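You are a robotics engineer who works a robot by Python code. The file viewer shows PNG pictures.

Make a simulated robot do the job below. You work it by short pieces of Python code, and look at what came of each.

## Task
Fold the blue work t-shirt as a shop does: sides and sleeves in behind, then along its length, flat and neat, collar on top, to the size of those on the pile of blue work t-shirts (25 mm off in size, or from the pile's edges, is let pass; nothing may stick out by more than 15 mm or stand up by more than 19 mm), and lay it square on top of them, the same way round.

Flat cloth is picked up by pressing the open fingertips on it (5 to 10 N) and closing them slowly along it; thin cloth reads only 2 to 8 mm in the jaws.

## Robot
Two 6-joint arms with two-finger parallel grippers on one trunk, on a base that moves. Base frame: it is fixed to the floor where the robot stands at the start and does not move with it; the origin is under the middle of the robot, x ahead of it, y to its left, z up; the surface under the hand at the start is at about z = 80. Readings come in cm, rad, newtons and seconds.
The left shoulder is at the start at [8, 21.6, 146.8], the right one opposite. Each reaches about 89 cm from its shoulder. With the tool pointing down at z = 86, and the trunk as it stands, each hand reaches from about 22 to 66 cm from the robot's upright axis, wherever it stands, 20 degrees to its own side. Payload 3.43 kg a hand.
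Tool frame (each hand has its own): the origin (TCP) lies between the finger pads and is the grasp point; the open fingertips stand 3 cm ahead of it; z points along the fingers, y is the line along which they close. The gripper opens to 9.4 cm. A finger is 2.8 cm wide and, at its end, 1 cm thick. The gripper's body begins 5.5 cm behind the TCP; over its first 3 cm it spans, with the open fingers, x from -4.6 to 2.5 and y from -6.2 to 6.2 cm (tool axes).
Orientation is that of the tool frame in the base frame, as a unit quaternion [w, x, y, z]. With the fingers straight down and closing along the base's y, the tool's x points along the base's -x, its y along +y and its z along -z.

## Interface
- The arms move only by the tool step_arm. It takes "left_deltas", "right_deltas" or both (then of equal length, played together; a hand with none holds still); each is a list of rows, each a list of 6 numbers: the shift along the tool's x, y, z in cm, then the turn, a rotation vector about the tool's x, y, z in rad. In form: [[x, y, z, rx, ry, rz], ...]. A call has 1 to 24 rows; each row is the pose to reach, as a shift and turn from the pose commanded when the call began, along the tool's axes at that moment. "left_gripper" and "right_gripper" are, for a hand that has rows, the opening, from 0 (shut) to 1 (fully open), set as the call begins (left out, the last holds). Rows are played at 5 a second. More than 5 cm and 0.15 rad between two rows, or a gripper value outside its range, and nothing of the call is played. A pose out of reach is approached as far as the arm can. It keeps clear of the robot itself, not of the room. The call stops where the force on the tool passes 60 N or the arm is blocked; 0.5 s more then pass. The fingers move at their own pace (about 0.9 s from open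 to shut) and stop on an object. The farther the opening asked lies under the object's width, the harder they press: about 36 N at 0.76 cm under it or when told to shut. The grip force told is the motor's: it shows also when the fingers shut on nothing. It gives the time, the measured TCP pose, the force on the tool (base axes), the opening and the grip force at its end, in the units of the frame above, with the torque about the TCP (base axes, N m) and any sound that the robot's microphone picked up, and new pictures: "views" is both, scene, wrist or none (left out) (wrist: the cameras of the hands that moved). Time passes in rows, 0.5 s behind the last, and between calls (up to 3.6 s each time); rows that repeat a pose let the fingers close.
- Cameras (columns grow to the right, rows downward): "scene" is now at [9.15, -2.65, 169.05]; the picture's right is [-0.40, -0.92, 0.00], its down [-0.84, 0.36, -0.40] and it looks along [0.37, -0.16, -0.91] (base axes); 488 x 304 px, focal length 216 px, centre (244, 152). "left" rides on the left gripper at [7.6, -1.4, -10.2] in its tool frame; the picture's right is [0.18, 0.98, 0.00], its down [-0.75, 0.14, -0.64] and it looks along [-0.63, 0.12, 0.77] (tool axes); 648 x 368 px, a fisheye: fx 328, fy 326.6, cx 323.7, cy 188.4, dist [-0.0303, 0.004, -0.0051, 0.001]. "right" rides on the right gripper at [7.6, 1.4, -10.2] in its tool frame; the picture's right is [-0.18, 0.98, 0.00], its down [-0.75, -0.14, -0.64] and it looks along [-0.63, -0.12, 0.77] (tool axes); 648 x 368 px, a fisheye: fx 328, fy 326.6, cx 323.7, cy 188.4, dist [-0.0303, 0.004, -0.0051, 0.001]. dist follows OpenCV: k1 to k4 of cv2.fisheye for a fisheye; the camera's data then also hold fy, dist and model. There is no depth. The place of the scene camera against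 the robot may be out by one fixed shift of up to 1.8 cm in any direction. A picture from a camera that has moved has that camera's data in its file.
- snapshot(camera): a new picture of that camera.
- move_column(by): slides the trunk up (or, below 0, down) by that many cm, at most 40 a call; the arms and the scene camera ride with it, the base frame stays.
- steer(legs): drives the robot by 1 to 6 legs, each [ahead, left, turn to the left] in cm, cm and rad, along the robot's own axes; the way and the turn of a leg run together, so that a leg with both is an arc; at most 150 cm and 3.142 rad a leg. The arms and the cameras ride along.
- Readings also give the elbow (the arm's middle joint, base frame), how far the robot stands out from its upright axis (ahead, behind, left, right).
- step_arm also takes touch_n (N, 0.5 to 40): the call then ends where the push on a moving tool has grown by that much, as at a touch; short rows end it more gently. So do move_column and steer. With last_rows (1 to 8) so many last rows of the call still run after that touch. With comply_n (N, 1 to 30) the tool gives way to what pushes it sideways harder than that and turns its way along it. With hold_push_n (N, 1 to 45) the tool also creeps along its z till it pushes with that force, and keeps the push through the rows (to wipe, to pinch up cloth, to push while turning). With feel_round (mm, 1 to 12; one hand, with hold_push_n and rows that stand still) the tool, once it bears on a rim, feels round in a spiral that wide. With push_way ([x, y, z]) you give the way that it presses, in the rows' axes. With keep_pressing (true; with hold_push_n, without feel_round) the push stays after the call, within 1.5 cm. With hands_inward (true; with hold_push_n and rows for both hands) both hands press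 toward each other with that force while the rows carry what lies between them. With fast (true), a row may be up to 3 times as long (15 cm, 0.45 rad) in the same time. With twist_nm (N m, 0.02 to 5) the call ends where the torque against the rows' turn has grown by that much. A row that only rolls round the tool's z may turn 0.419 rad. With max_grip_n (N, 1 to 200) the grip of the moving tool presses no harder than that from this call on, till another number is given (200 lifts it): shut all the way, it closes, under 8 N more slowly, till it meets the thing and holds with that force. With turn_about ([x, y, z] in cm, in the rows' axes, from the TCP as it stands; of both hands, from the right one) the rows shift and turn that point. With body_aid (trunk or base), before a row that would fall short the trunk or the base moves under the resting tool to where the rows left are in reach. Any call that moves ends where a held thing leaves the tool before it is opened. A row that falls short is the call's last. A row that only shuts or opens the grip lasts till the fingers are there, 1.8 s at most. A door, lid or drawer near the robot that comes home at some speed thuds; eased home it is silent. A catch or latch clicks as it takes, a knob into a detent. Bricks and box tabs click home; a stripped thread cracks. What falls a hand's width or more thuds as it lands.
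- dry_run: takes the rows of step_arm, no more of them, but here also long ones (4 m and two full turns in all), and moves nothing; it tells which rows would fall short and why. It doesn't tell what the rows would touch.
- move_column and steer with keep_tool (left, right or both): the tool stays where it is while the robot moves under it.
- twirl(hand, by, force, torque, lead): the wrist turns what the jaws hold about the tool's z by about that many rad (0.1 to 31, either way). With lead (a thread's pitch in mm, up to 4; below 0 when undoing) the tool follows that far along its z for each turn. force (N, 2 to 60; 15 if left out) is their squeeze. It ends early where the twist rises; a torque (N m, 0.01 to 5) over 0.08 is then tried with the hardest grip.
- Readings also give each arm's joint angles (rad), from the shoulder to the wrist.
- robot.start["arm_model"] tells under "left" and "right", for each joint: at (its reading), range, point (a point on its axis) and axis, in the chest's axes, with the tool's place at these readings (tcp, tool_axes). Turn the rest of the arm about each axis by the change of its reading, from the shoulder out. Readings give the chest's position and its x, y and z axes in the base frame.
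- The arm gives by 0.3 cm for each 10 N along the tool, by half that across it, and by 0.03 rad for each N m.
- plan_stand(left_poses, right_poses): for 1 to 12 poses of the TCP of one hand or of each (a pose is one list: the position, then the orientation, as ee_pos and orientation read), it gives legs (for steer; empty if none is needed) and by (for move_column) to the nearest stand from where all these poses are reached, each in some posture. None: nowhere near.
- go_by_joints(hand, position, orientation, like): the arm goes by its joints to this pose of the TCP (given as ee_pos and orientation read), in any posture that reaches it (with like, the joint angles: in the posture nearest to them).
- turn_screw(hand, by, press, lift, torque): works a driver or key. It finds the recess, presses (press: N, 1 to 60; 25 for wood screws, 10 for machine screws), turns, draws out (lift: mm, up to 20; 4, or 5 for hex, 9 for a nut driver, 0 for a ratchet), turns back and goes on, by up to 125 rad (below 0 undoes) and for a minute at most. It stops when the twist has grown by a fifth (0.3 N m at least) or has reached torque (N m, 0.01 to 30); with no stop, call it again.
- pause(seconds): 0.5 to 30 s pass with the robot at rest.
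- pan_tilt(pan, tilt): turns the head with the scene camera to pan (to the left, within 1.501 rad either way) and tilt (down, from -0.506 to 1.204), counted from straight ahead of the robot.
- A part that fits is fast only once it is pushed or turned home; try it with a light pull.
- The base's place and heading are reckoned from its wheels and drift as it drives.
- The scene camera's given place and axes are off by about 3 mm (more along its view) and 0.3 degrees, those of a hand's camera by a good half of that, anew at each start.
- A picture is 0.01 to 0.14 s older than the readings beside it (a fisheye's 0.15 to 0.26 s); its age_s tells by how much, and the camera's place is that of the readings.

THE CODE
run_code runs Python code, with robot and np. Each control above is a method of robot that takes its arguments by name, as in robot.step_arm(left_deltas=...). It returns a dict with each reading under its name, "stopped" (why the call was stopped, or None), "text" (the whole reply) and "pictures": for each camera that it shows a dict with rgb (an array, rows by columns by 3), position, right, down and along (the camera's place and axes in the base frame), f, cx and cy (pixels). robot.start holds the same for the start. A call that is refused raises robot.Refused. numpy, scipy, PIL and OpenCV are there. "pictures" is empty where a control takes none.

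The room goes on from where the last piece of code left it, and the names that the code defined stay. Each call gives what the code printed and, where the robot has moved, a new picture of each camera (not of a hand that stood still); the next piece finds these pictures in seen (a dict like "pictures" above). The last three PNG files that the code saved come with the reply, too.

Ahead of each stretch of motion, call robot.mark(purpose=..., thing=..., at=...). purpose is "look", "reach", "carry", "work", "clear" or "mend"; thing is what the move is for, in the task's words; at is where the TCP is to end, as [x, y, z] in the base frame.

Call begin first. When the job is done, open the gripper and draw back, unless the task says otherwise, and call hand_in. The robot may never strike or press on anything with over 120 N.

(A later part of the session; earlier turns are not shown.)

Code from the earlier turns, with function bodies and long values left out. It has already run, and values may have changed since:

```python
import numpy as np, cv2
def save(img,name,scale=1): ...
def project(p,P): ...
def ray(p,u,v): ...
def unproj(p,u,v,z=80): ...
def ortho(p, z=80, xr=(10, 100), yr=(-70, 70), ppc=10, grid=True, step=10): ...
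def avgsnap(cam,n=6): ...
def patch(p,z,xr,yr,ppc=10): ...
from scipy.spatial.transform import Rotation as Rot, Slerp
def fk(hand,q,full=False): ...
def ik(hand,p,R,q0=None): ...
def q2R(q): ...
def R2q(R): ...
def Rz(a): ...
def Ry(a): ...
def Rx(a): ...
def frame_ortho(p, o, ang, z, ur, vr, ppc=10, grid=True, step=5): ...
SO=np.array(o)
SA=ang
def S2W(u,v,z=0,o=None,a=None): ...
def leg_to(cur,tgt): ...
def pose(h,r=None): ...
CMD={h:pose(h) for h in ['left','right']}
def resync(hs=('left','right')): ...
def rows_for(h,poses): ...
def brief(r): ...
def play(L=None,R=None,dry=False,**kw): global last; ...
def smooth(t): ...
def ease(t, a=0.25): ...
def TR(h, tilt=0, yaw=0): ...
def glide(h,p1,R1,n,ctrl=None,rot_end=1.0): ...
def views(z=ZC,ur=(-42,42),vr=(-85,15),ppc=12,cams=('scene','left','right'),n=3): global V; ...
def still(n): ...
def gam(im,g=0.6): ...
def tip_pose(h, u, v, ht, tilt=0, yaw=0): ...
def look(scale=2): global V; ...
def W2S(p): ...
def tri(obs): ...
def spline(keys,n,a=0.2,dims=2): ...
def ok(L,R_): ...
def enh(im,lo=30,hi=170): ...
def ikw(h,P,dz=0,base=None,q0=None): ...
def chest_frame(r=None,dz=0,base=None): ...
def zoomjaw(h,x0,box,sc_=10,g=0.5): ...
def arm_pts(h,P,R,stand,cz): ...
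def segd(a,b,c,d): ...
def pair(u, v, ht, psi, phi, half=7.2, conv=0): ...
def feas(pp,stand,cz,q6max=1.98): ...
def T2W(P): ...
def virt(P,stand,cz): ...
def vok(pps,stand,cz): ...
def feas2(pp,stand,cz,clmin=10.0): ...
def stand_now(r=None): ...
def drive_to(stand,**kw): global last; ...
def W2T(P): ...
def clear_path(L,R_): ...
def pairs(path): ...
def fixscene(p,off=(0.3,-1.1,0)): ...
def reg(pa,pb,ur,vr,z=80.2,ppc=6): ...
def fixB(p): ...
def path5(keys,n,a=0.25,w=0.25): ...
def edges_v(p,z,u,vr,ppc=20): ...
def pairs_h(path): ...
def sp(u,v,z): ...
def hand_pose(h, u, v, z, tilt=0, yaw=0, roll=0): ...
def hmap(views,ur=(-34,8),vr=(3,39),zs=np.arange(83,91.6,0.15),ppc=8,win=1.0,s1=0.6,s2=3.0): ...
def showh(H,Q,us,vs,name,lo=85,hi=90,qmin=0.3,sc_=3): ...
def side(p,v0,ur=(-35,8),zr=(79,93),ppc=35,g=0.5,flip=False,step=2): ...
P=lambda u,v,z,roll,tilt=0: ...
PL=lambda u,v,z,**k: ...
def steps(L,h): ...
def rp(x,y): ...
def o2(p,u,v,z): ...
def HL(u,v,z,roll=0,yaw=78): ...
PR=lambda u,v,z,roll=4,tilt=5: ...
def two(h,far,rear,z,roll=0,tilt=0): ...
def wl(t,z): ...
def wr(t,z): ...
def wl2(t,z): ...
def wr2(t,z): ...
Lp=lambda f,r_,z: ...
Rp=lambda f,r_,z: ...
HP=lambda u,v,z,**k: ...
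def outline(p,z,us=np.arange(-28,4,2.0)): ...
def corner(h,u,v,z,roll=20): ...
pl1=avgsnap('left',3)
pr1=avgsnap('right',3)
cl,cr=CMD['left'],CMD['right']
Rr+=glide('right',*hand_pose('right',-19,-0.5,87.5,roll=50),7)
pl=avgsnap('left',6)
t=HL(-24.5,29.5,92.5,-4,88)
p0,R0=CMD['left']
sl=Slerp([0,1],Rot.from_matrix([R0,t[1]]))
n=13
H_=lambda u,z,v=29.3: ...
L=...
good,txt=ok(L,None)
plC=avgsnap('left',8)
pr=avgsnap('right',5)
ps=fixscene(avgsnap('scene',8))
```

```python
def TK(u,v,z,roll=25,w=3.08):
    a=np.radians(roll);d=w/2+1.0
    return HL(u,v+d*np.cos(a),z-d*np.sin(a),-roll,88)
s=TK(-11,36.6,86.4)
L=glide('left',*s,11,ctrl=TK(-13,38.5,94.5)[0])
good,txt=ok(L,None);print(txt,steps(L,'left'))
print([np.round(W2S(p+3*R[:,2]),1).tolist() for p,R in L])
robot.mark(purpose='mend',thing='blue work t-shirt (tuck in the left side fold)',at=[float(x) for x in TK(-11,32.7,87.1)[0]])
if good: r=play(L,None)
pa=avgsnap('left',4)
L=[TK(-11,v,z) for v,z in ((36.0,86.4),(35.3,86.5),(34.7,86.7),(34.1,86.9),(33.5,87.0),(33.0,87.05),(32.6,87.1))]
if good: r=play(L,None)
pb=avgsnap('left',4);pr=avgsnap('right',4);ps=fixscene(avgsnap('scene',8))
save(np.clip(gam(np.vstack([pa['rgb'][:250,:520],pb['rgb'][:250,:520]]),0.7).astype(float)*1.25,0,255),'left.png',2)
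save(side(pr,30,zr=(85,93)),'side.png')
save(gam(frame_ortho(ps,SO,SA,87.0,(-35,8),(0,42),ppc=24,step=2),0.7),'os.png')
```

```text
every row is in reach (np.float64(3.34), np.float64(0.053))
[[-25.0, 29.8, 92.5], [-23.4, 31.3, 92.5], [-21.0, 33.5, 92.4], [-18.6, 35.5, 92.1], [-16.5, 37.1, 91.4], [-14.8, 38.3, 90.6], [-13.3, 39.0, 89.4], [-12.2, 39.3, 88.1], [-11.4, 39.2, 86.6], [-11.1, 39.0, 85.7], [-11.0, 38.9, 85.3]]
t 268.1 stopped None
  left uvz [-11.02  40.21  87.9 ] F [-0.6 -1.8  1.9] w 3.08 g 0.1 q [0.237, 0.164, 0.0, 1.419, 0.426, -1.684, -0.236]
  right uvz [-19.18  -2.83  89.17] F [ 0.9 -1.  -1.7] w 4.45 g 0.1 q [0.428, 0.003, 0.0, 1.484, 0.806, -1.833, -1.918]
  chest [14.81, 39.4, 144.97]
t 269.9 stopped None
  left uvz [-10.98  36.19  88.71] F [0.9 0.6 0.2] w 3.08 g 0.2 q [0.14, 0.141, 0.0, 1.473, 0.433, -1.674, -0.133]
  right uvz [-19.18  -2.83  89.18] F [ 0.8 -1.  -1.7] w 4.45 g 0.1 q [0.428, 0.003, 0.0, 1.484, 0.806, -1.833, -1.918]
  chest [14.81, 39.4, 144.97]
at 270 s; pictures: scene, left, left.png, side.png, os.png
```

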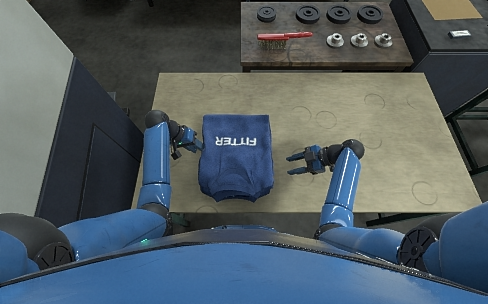

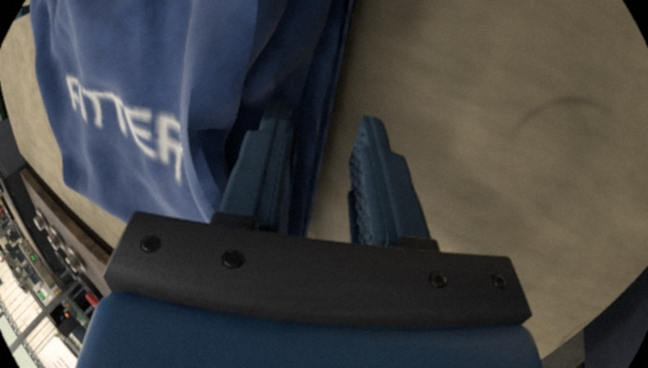

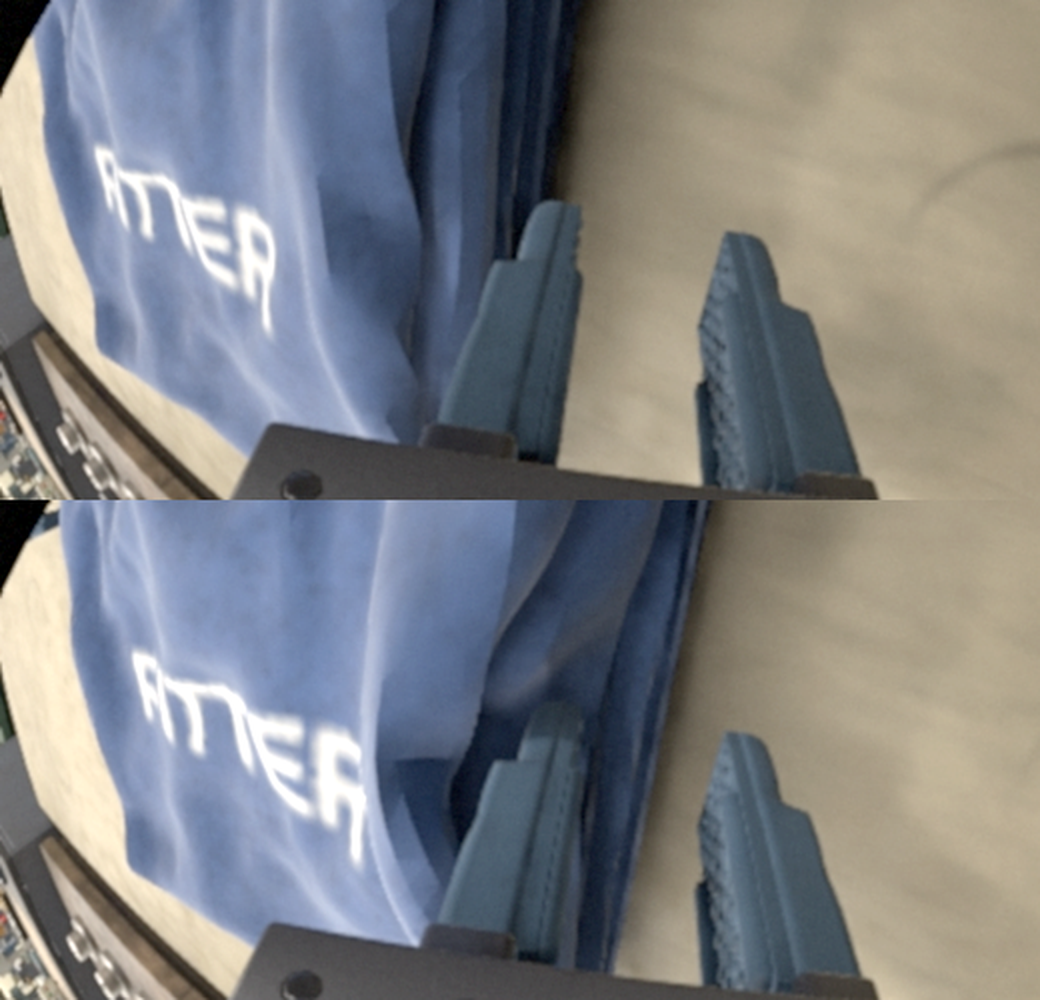

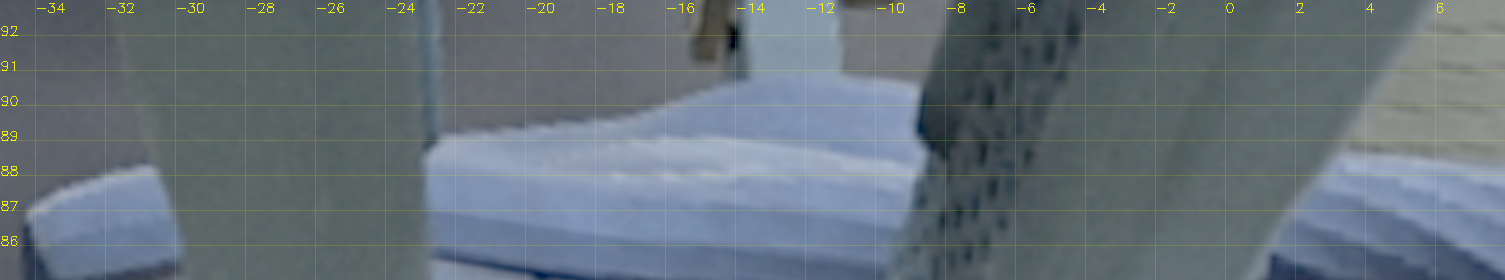

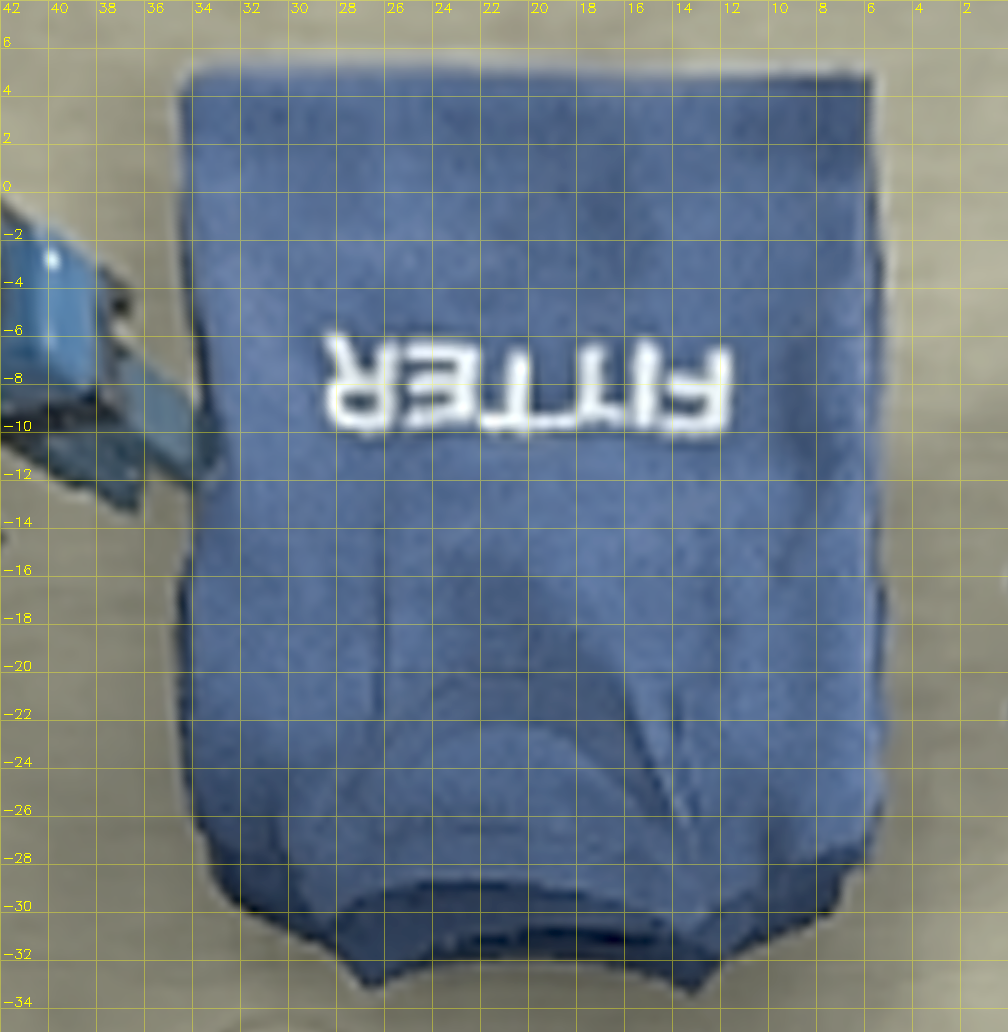

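```python
L=[TK(-11,v,z) for v,z in ((32.75,87.5),(33.3,88.1),(34.2,88.6),(35.3,89.1),(36.5,89.7),(37.2,90.5),(37.5,91.3))]
good,txt=ok(L,None);print(txt)
robot.mark(purpose='clear',thing='blue work t-shirt',at=[float(x) for x in L[-1][0]])
if good: r=play(L,None)
pb=avgsnap('left',6);pr=avgsnap('right',5);ps=fixscene(avgsnap('scene',10))
save(np.clip(gam(pb['rgb'],0.7).astype(float)*1.25,0,255),'left.png',2)
save(np.vstack([side(pr,6.3,zr=(83,93)),side(pr,30,zr=(85,93))]),'side.png')
save(gam(frame_ortho(ps,SO,SA,87.0,(-35,8),(0,42),ppc=24,step=2),0.7),'os.png')
print(np.round(outline(ps,86.8),2).T)
```

```text
every row is in reach
t 271.7 stopped None
  left uvz [-11.02  41.13  92.85] F [ 1.2 -1.  -0.5] w 3.08 g 0.1 q [0.258, 0.166, 0.0, 1.573, 0.435, -1.833, -0.188]
  right uvz [-19.18  -2.83  89.17] F [ 0.9 -1.1 -1.6] w 4.45 g 0.0 q [0.428, 0.003, 0.0, 1.484, 0.806, -1.833, -1.918]
  chest [14.81, 39.39, 144.97]
[[-28.   -26.   -24.   -22.   -20.   -18.   -16.   -14.   -12.   -10.
   -8.    -6.    -4.    -2.     0.     2.  ]
 [  6.     5.2    5.85   5.05   5.2    5.05   5.15   5.25   5.5    5.6
    5.3    5.15   5.15   5.3    5.45   5.7 ]
 [ 33.35  34.05  34.5   34.7   34.85  34.75  35.1   35.25  35.15  35.2
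   35.05  35.1   35.    34.75  34.8   34.55]]
at 272 s; pictures: scene, left, left.png, side.png, os.png
```

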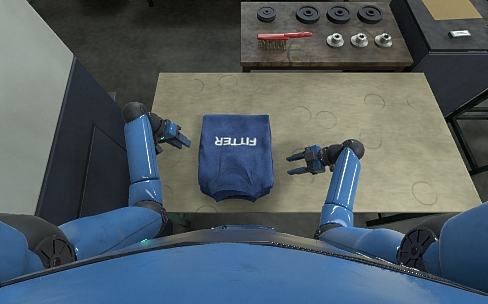

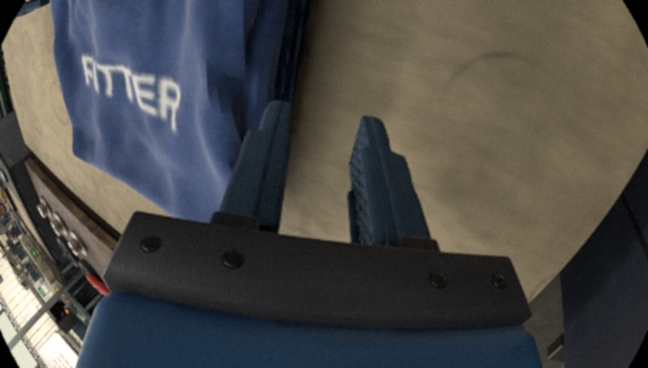

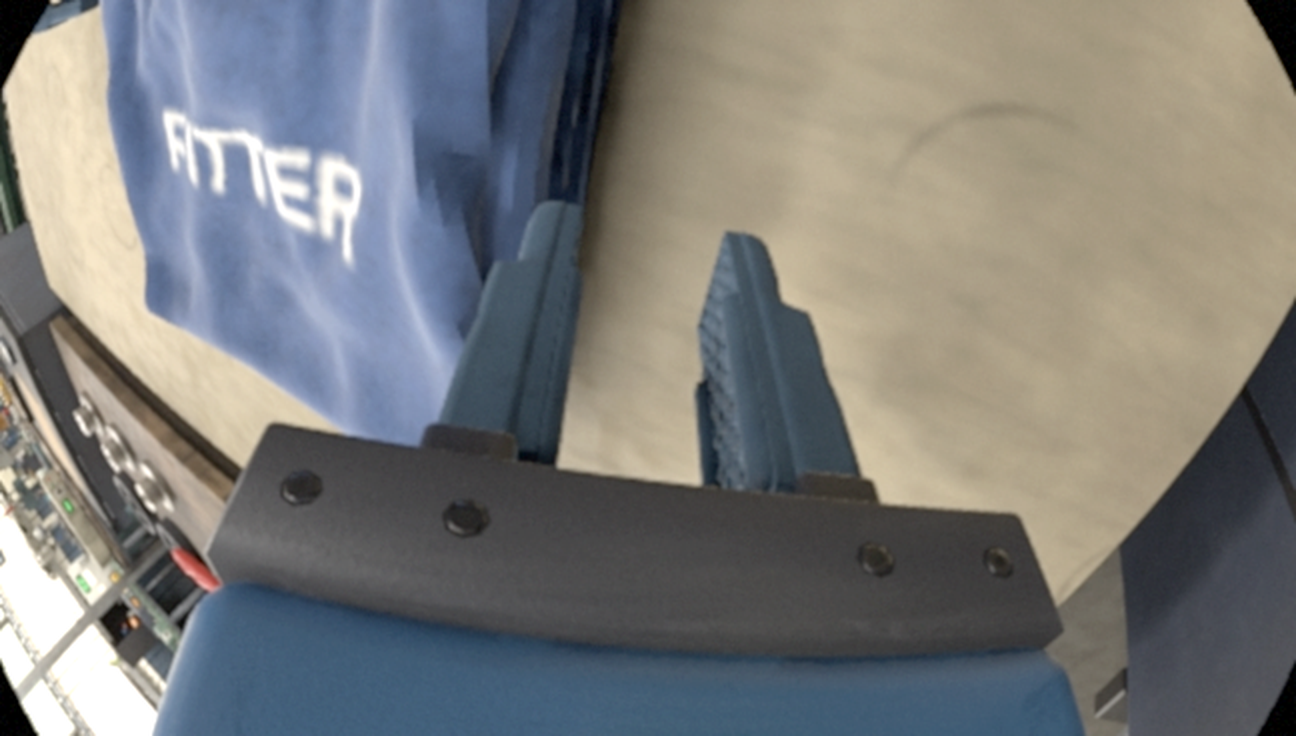

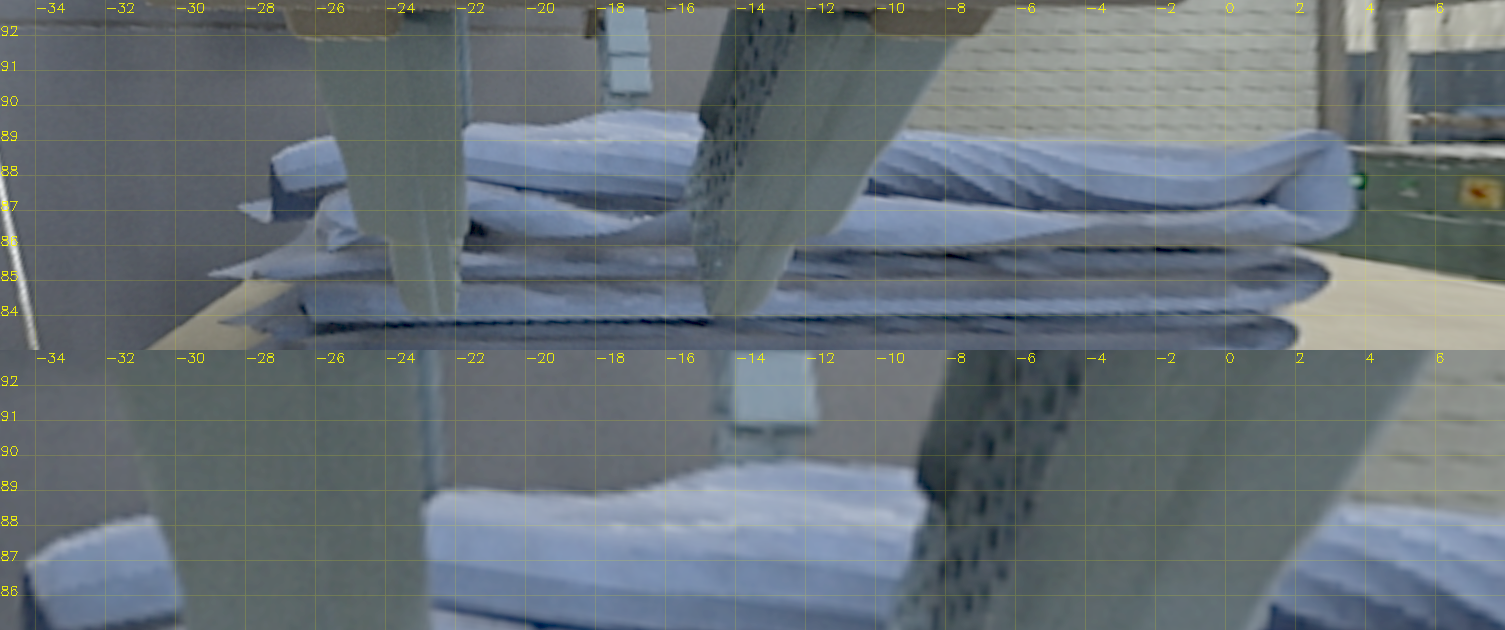

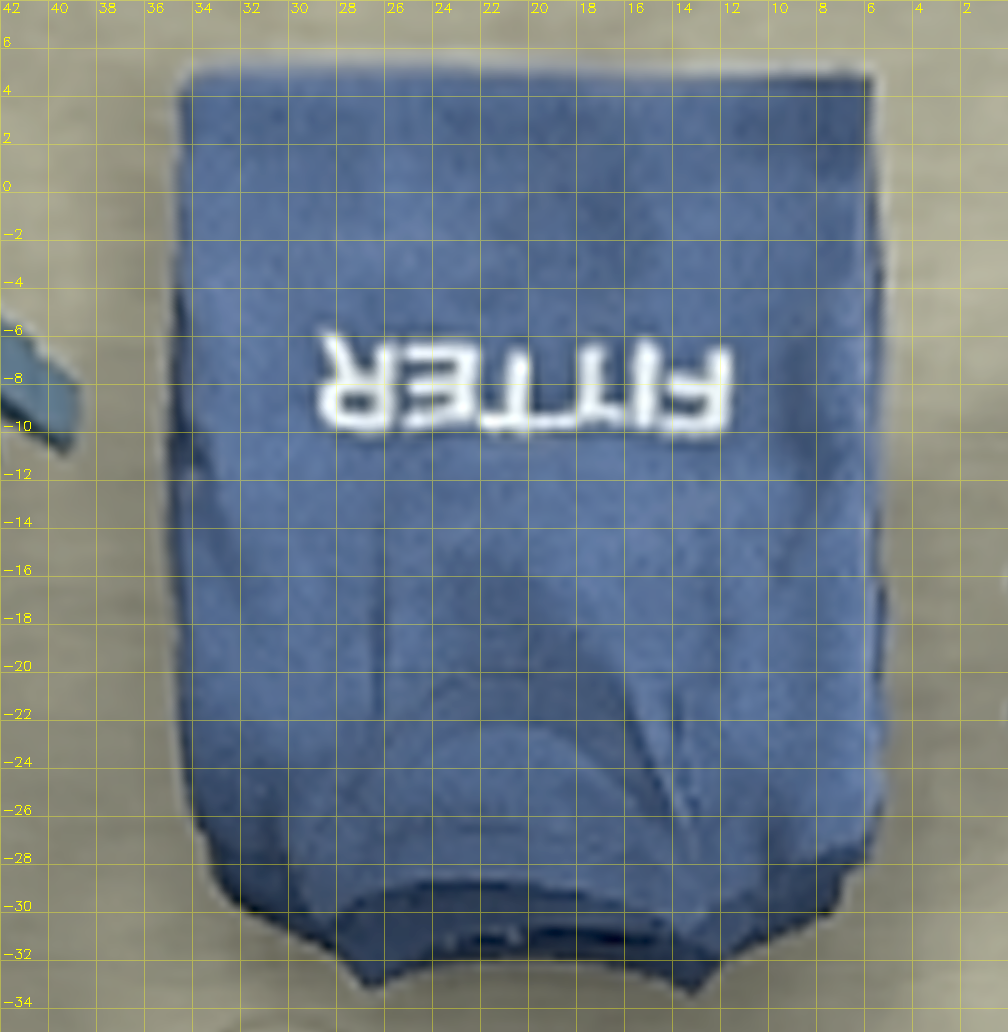

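```python
t=HP(-10.6,31.6,91.0)
p0,R0=CMD['left'];sl=Slerp([0,1],Rot.from_matrix([R0,t[1]]));n=13;L=[]
for i in range(1,n+1):
    s=i/n;e=float(ease(s));tr=0.75*s+0.25*e
    L.append((p0+(t[0]-p0)*e+np.array([0,0,2.0*np.sin(np.pi*s)]),sl(min(1,tr)).as_matrix()))
L+=[HP(-10.6,31.6,89.7),HP(-10.6,31.6,88.5),HP(-10.6,31.6,87.7),HP(-10.6,31.6,87.4)]
good,txt=ok(L,None);print(txt,steps(L,'left'))
robot.mark(purpose='mend',thing='blue work t-shirt (draw the left side in)',at=[float(x) for x in HP(-10.6,29.6,87)[0]])
if good and steps(L,'left')[1]<0.149:
    r=play(L,None,left_gripper=0.72)
    r=play([CMD['left']]*5,None,hold_push_n=7)
pa=avgsnap('left',4);ps=fixscene(avgsnap('scene',6))
save(np.clip(gam(pa['rgb'],0.7).astype(float)*1.25,0,255),'left.png',2)
save(np.clip(gam(frame_ortho(pa,SO,SA,86.5,(-30,6),(27,39),ppc=28,step=1),0.6).astype(float)*1.2,0,255),'ol.png')
```

```text
every row is in reach (np.float64(1.3), np.float64(0.132))
t 275.4 stopped None
  left uvz [-10.55  31.63  90.42] F [ 2.  -1.1  2.2] w 6.78 g 0.0 q [-0.183, 0.162, 0.0, 1.56, 0.0, -1.728, -1.381]
  right uvz [-19.21  -2.85  89.18] F [ 0.8 -1.  -1.7] w 4.45 g 0.1 q [0.428, 0.003, 0.0, 1.484, 0.806, -1.833, -1.918]
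  chest [14.77, 39.39, 144.98]
t 276.9 stopped None
  left uvz [-10.53  31.58  90.07] F [-0.4 -0.8  5.3] w 6.75 g 0.1 q [-0.183, 0.162, 0.0, 1.548, 0.0, -1.716, -1.379]
  right uvz [-19.21  -2.85  89.18] F [ 0.8 -1.  -1.6] w 4.45 g 0.0 q [0.428, 0.003, 0.0, 1.484, 0.806, -1.833, -1.918]
  chest [14.76, 39.39, 144.98]
at 278 s; pictures: scene, left, left.png, ol.png
```

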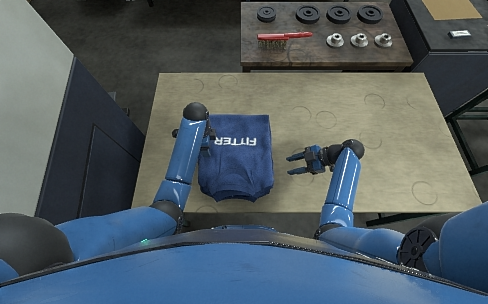

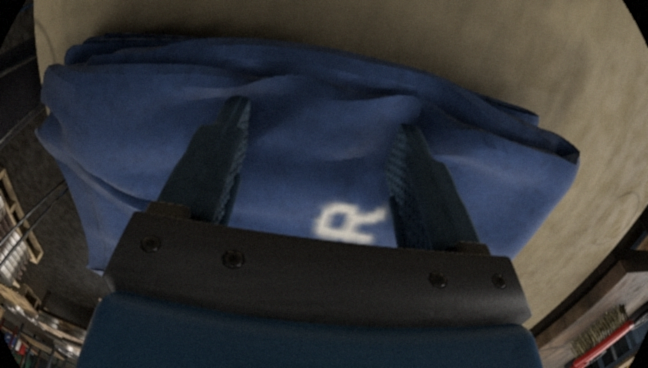

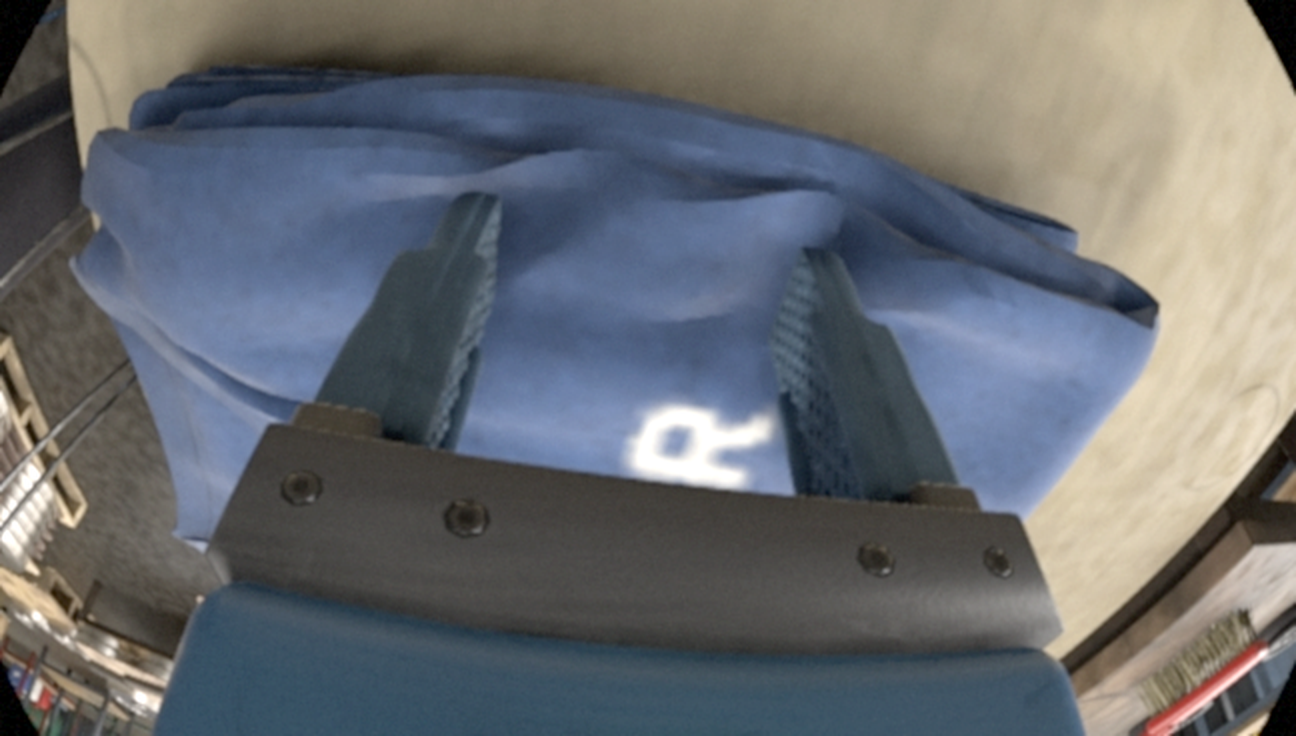

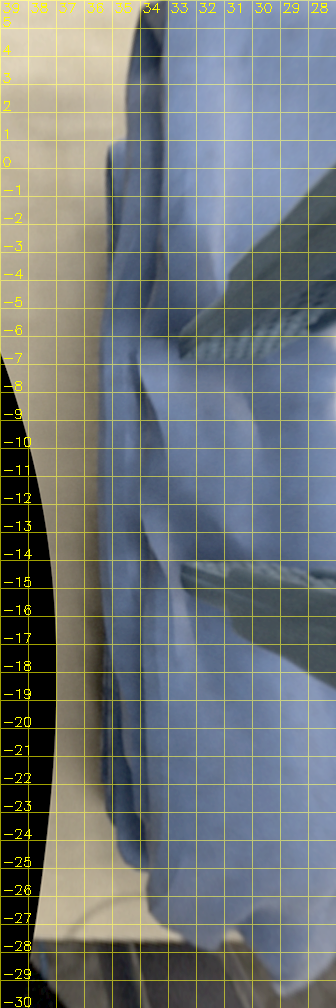

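```python
p0,R0=CMD['left'];dv=S2W(0,1,0)-S2W(0,0,0)
L=[(p0-dv*d,R0) for d in (0.2,0.6,1.0,1.4,1.8,2.0)]
r=play(L,None,hold_push_n=6.5)
pb=avgsnap('left',4);pr=avgsnap('right',4)
save(np.clip(gam(pb['rgb'],0.7).astype(float)*1.25,0,255),'left.png',2)
save(np.hstack([np.clip(gam(frame_ortho(p,SO,SA,86.5,(-30,6),(27,39),ppc=28,step=1),0.6).astype(float)*1.2,0,255) for p in (pa,pb)]),'ol.png')
save(np.vstack([side(pr,6.3,zr=(83,93)),side(pr,30,zr=(85,93))]),'side.png')
```

```text
t 283.3 stopped None
  left uvz [-10.57  29.75  89.89] F [1.3 3.9 7. ] w 6.75 g 0.1 q [-0.23, 0.173, 0.0, 1.529, -0.003, -1.707, -1.333]
  right uvz [-19.23  -2.8   89.2 ] F [ 0.8 -1.1 -1.6] w 4.45 g 0.1 q [0.428, 0.003, 0.0, 1.484, 0.806, -1.833, -1.918]
  chest [14.75, 39.45, 144.98]
at 284 s; pictures: scene, left, left.png, ol.png, side.png
```

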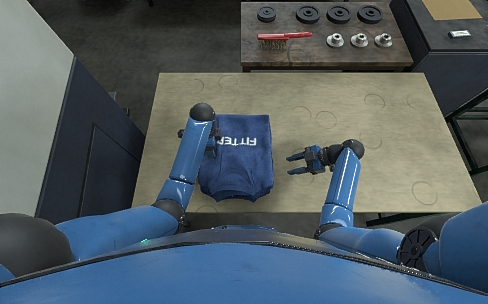

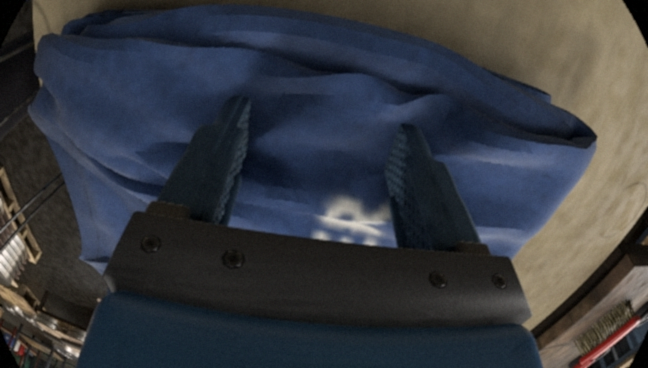

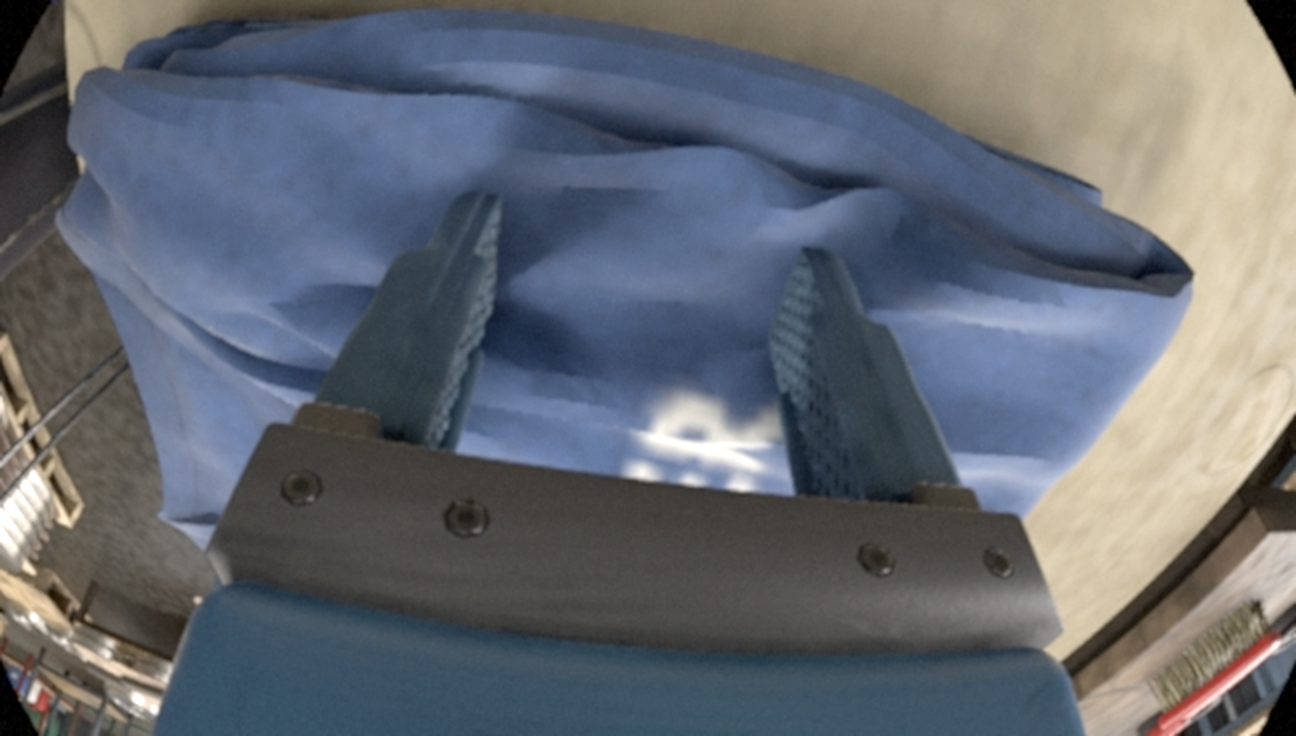

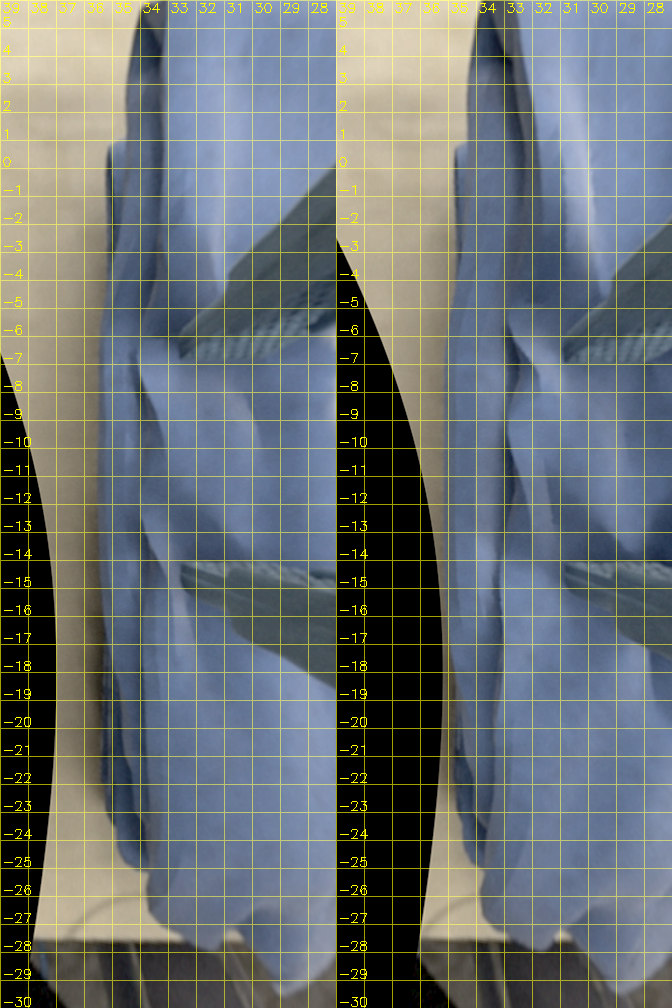

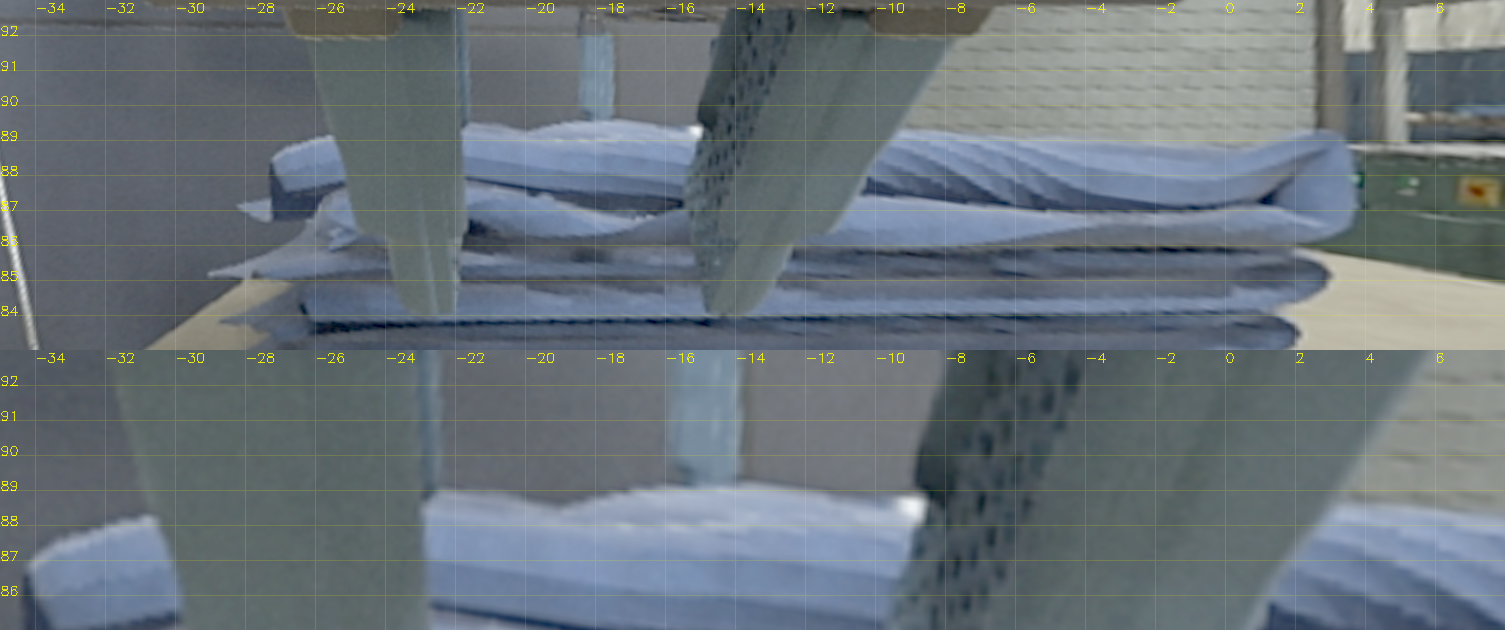

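```python
def fan(p,u0,v0,vr,zr=(79.5,90.5),ppc=70):
    c=W2S(np.array(p['position']));vs=np.arange(vr[0],vr[1],1/ppc);zs=np.arange(zr[1],zr[0],-1/ppc)
    Z,V_=np.meshgrid(zs,vs,indexing='ij')
    dv_=V_-c[1];dz=Z-c[2];d=np.hypot(dv_,dz);D=np.hypot(v0-c[1],84.5-c[2])
    Vp=c[1]+dv_/d*D;Zp=c[2]+dz/d*D
    XY=(Rz(SA)[:2,:2]@np.stack([np.full(Vp.size,u0),Vp.ravel()])).T+SO
    x,y=project(p,np.c_[XY,Zp.ravel()].reshape(*Vp.shape,3))
    im=cv2.remap(p['rgb'],x.astype(np.float32),y.astype(np.float32),cv2.INTER_CUBIC).astype(float)
    im=np.clip(255*(im/255)**0.55*1.2,0,255).astype(np.uint8);ov=im.copy()
    for z in range(80,91):
        r_=int((zr[1]-z)*ppc);cv2.line(ov,(0,r_),(im.shape[1],r_),(255,255,0),1);cv2.putText(im,str(z),(0,r_),0,0.4,(255,255,0),1)
    for v in range(int(vr[0])+1,int(vr[1])):
        k=int((v-vr[0])*ppc);cv2.line(ov,(k,0),(k,im.shape[0]),(255,255,0),1);cv2.putText(im,str(v),(k,12),0,0.4,(255,255,0),1)
    return cv2.addWeighted(ov,0.25,im,0.75,0)
for n,p in (('pr',pr),('pr1',pr1),('pl1',pl1),('pa',pa),('pb',pb),('plC',plC),('pl',pl)): print(n,np.round(W2S(np.array(p['position'])),1))
save(np.hstack([fan(pr,-7,6,(3.5,8.5)),fan(pr1,-7,6,(3.5,8.5)),fan(pr,-25,6,(3.5,8.5)),fan(pr1,-25,6,(3.5,8.5))]),'fanR.png')
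save(np.hstack([fan(pl1,-22,34,(31.5,36.5)),fan(pl,-22,34,(31.5,36.5)),fan(pa,-22,34,(31.5,36.5)),fan(pb,-22,34,(31.5,36.5))]),'fanL.png')
print([k for k in ('B','sc','VS','q') if k in globals()],[np.round(W2S(np.array(globals()[k]['position'])),1) for k in ('B','sc','VS')])
```

```text
pr [-20.8 -15.5  90. ]
pr1 [-19.2  -6.6  95.6]
pl1 [-11.6  46.6  95.5]
pa [-11.8  39.1 100.3]
pb [-11.9  37.3 100.1]
plC [-33.   28.  105.7]
pl [-16.4  50.6 102.8]
['B', 'sc', 'VS', 'q'] [array([-49.7, -33.3, 169.1]), array([-49.2,  16.6, 162.3]), array([-20.6, -15.5,  89.9])]
at 284 s; pictures: fanR.png, fanL.png
```

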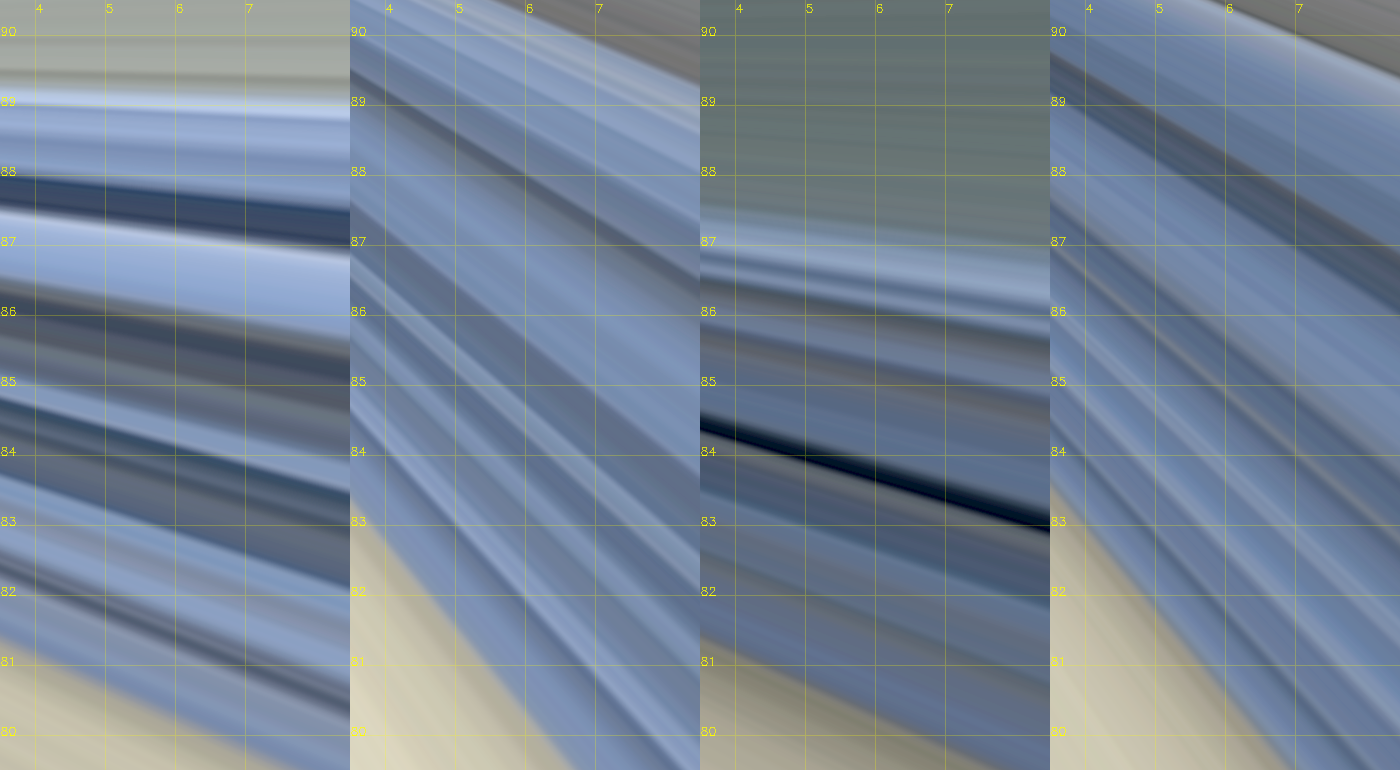

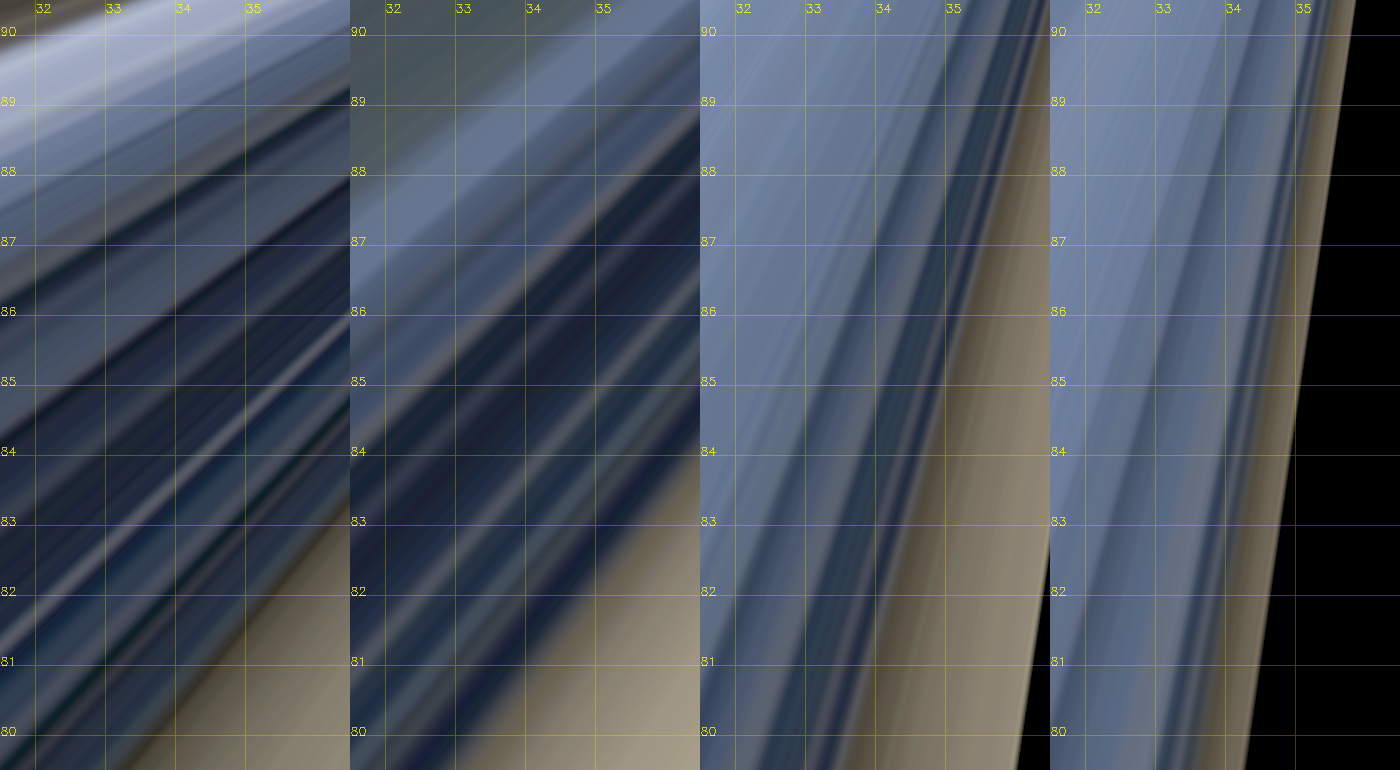

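```python
p0,R0=CMD['left']
L=[(p0-dv*d+np.array([0,0,dz]),R0) for d,dz in ((0.3,0.1),(0.8,0.15),(1.3,0.2),(1.5,0.4),(1.5,1.5),(1.2,2.8))]
def CI(v,z,roll=6,u=-10.6):   # inner lower corner of the fingertips at (v,z)
    a=np.radians(roll);return HP(u,v+1.4*np.cos(a),z+1.4*np.sin(a),roll=roll)
L+=[CI(28.8,90.4,2),CI(31.0,90.5,4),CI(32.9,89.9,6),CI(33.6,88.8,6),CI(33.6,87.8,6)]
good,txt=ok(L,None);print(txt,steps(L,'left'))
if good: r=play(L,None)
pa=avgsnap('left',5);pr=avgsnap('right',4)
save(np.clip(gam(pa['rgb'],0.7).astype(float)*1.25,0,255),'left.png',2)
save(np.clip(gam(frame_ortho(pa,SO,SA,87,(-30,6),(25,39),ppc=28,step=1),0.6).astype(float)*1.2,0,255),'ol.png')
save(np.vstack([side(pr,6.3,zr=(83,93)),side(pr,30,zr=(85,93))]),'side.png')
```

```text
every row is in reach (np.float64(2.1), np.float64(0.035))
t 286.1 stopped None
  left uvz [-10.6   34.58  90.71] F [ 0.3 -0.5  1.6] w 6.78 g 0.1 q [-0.161, 0.155, 0.0, 1.576, -0.098, -1.751, -1.424]
  right uvz [-19.18  -2.84  89.18] F [ 0.7 -1.1 -1.6] w 4.45 g 0.0 q [0.428, 0.003, 0.0, 1.484, 0.806, -1.833, -1.918]
  chest [14.82, 39.39, 144.97]
at 286 s; pictures: scene, left, left.png, ol.png, side.png
```

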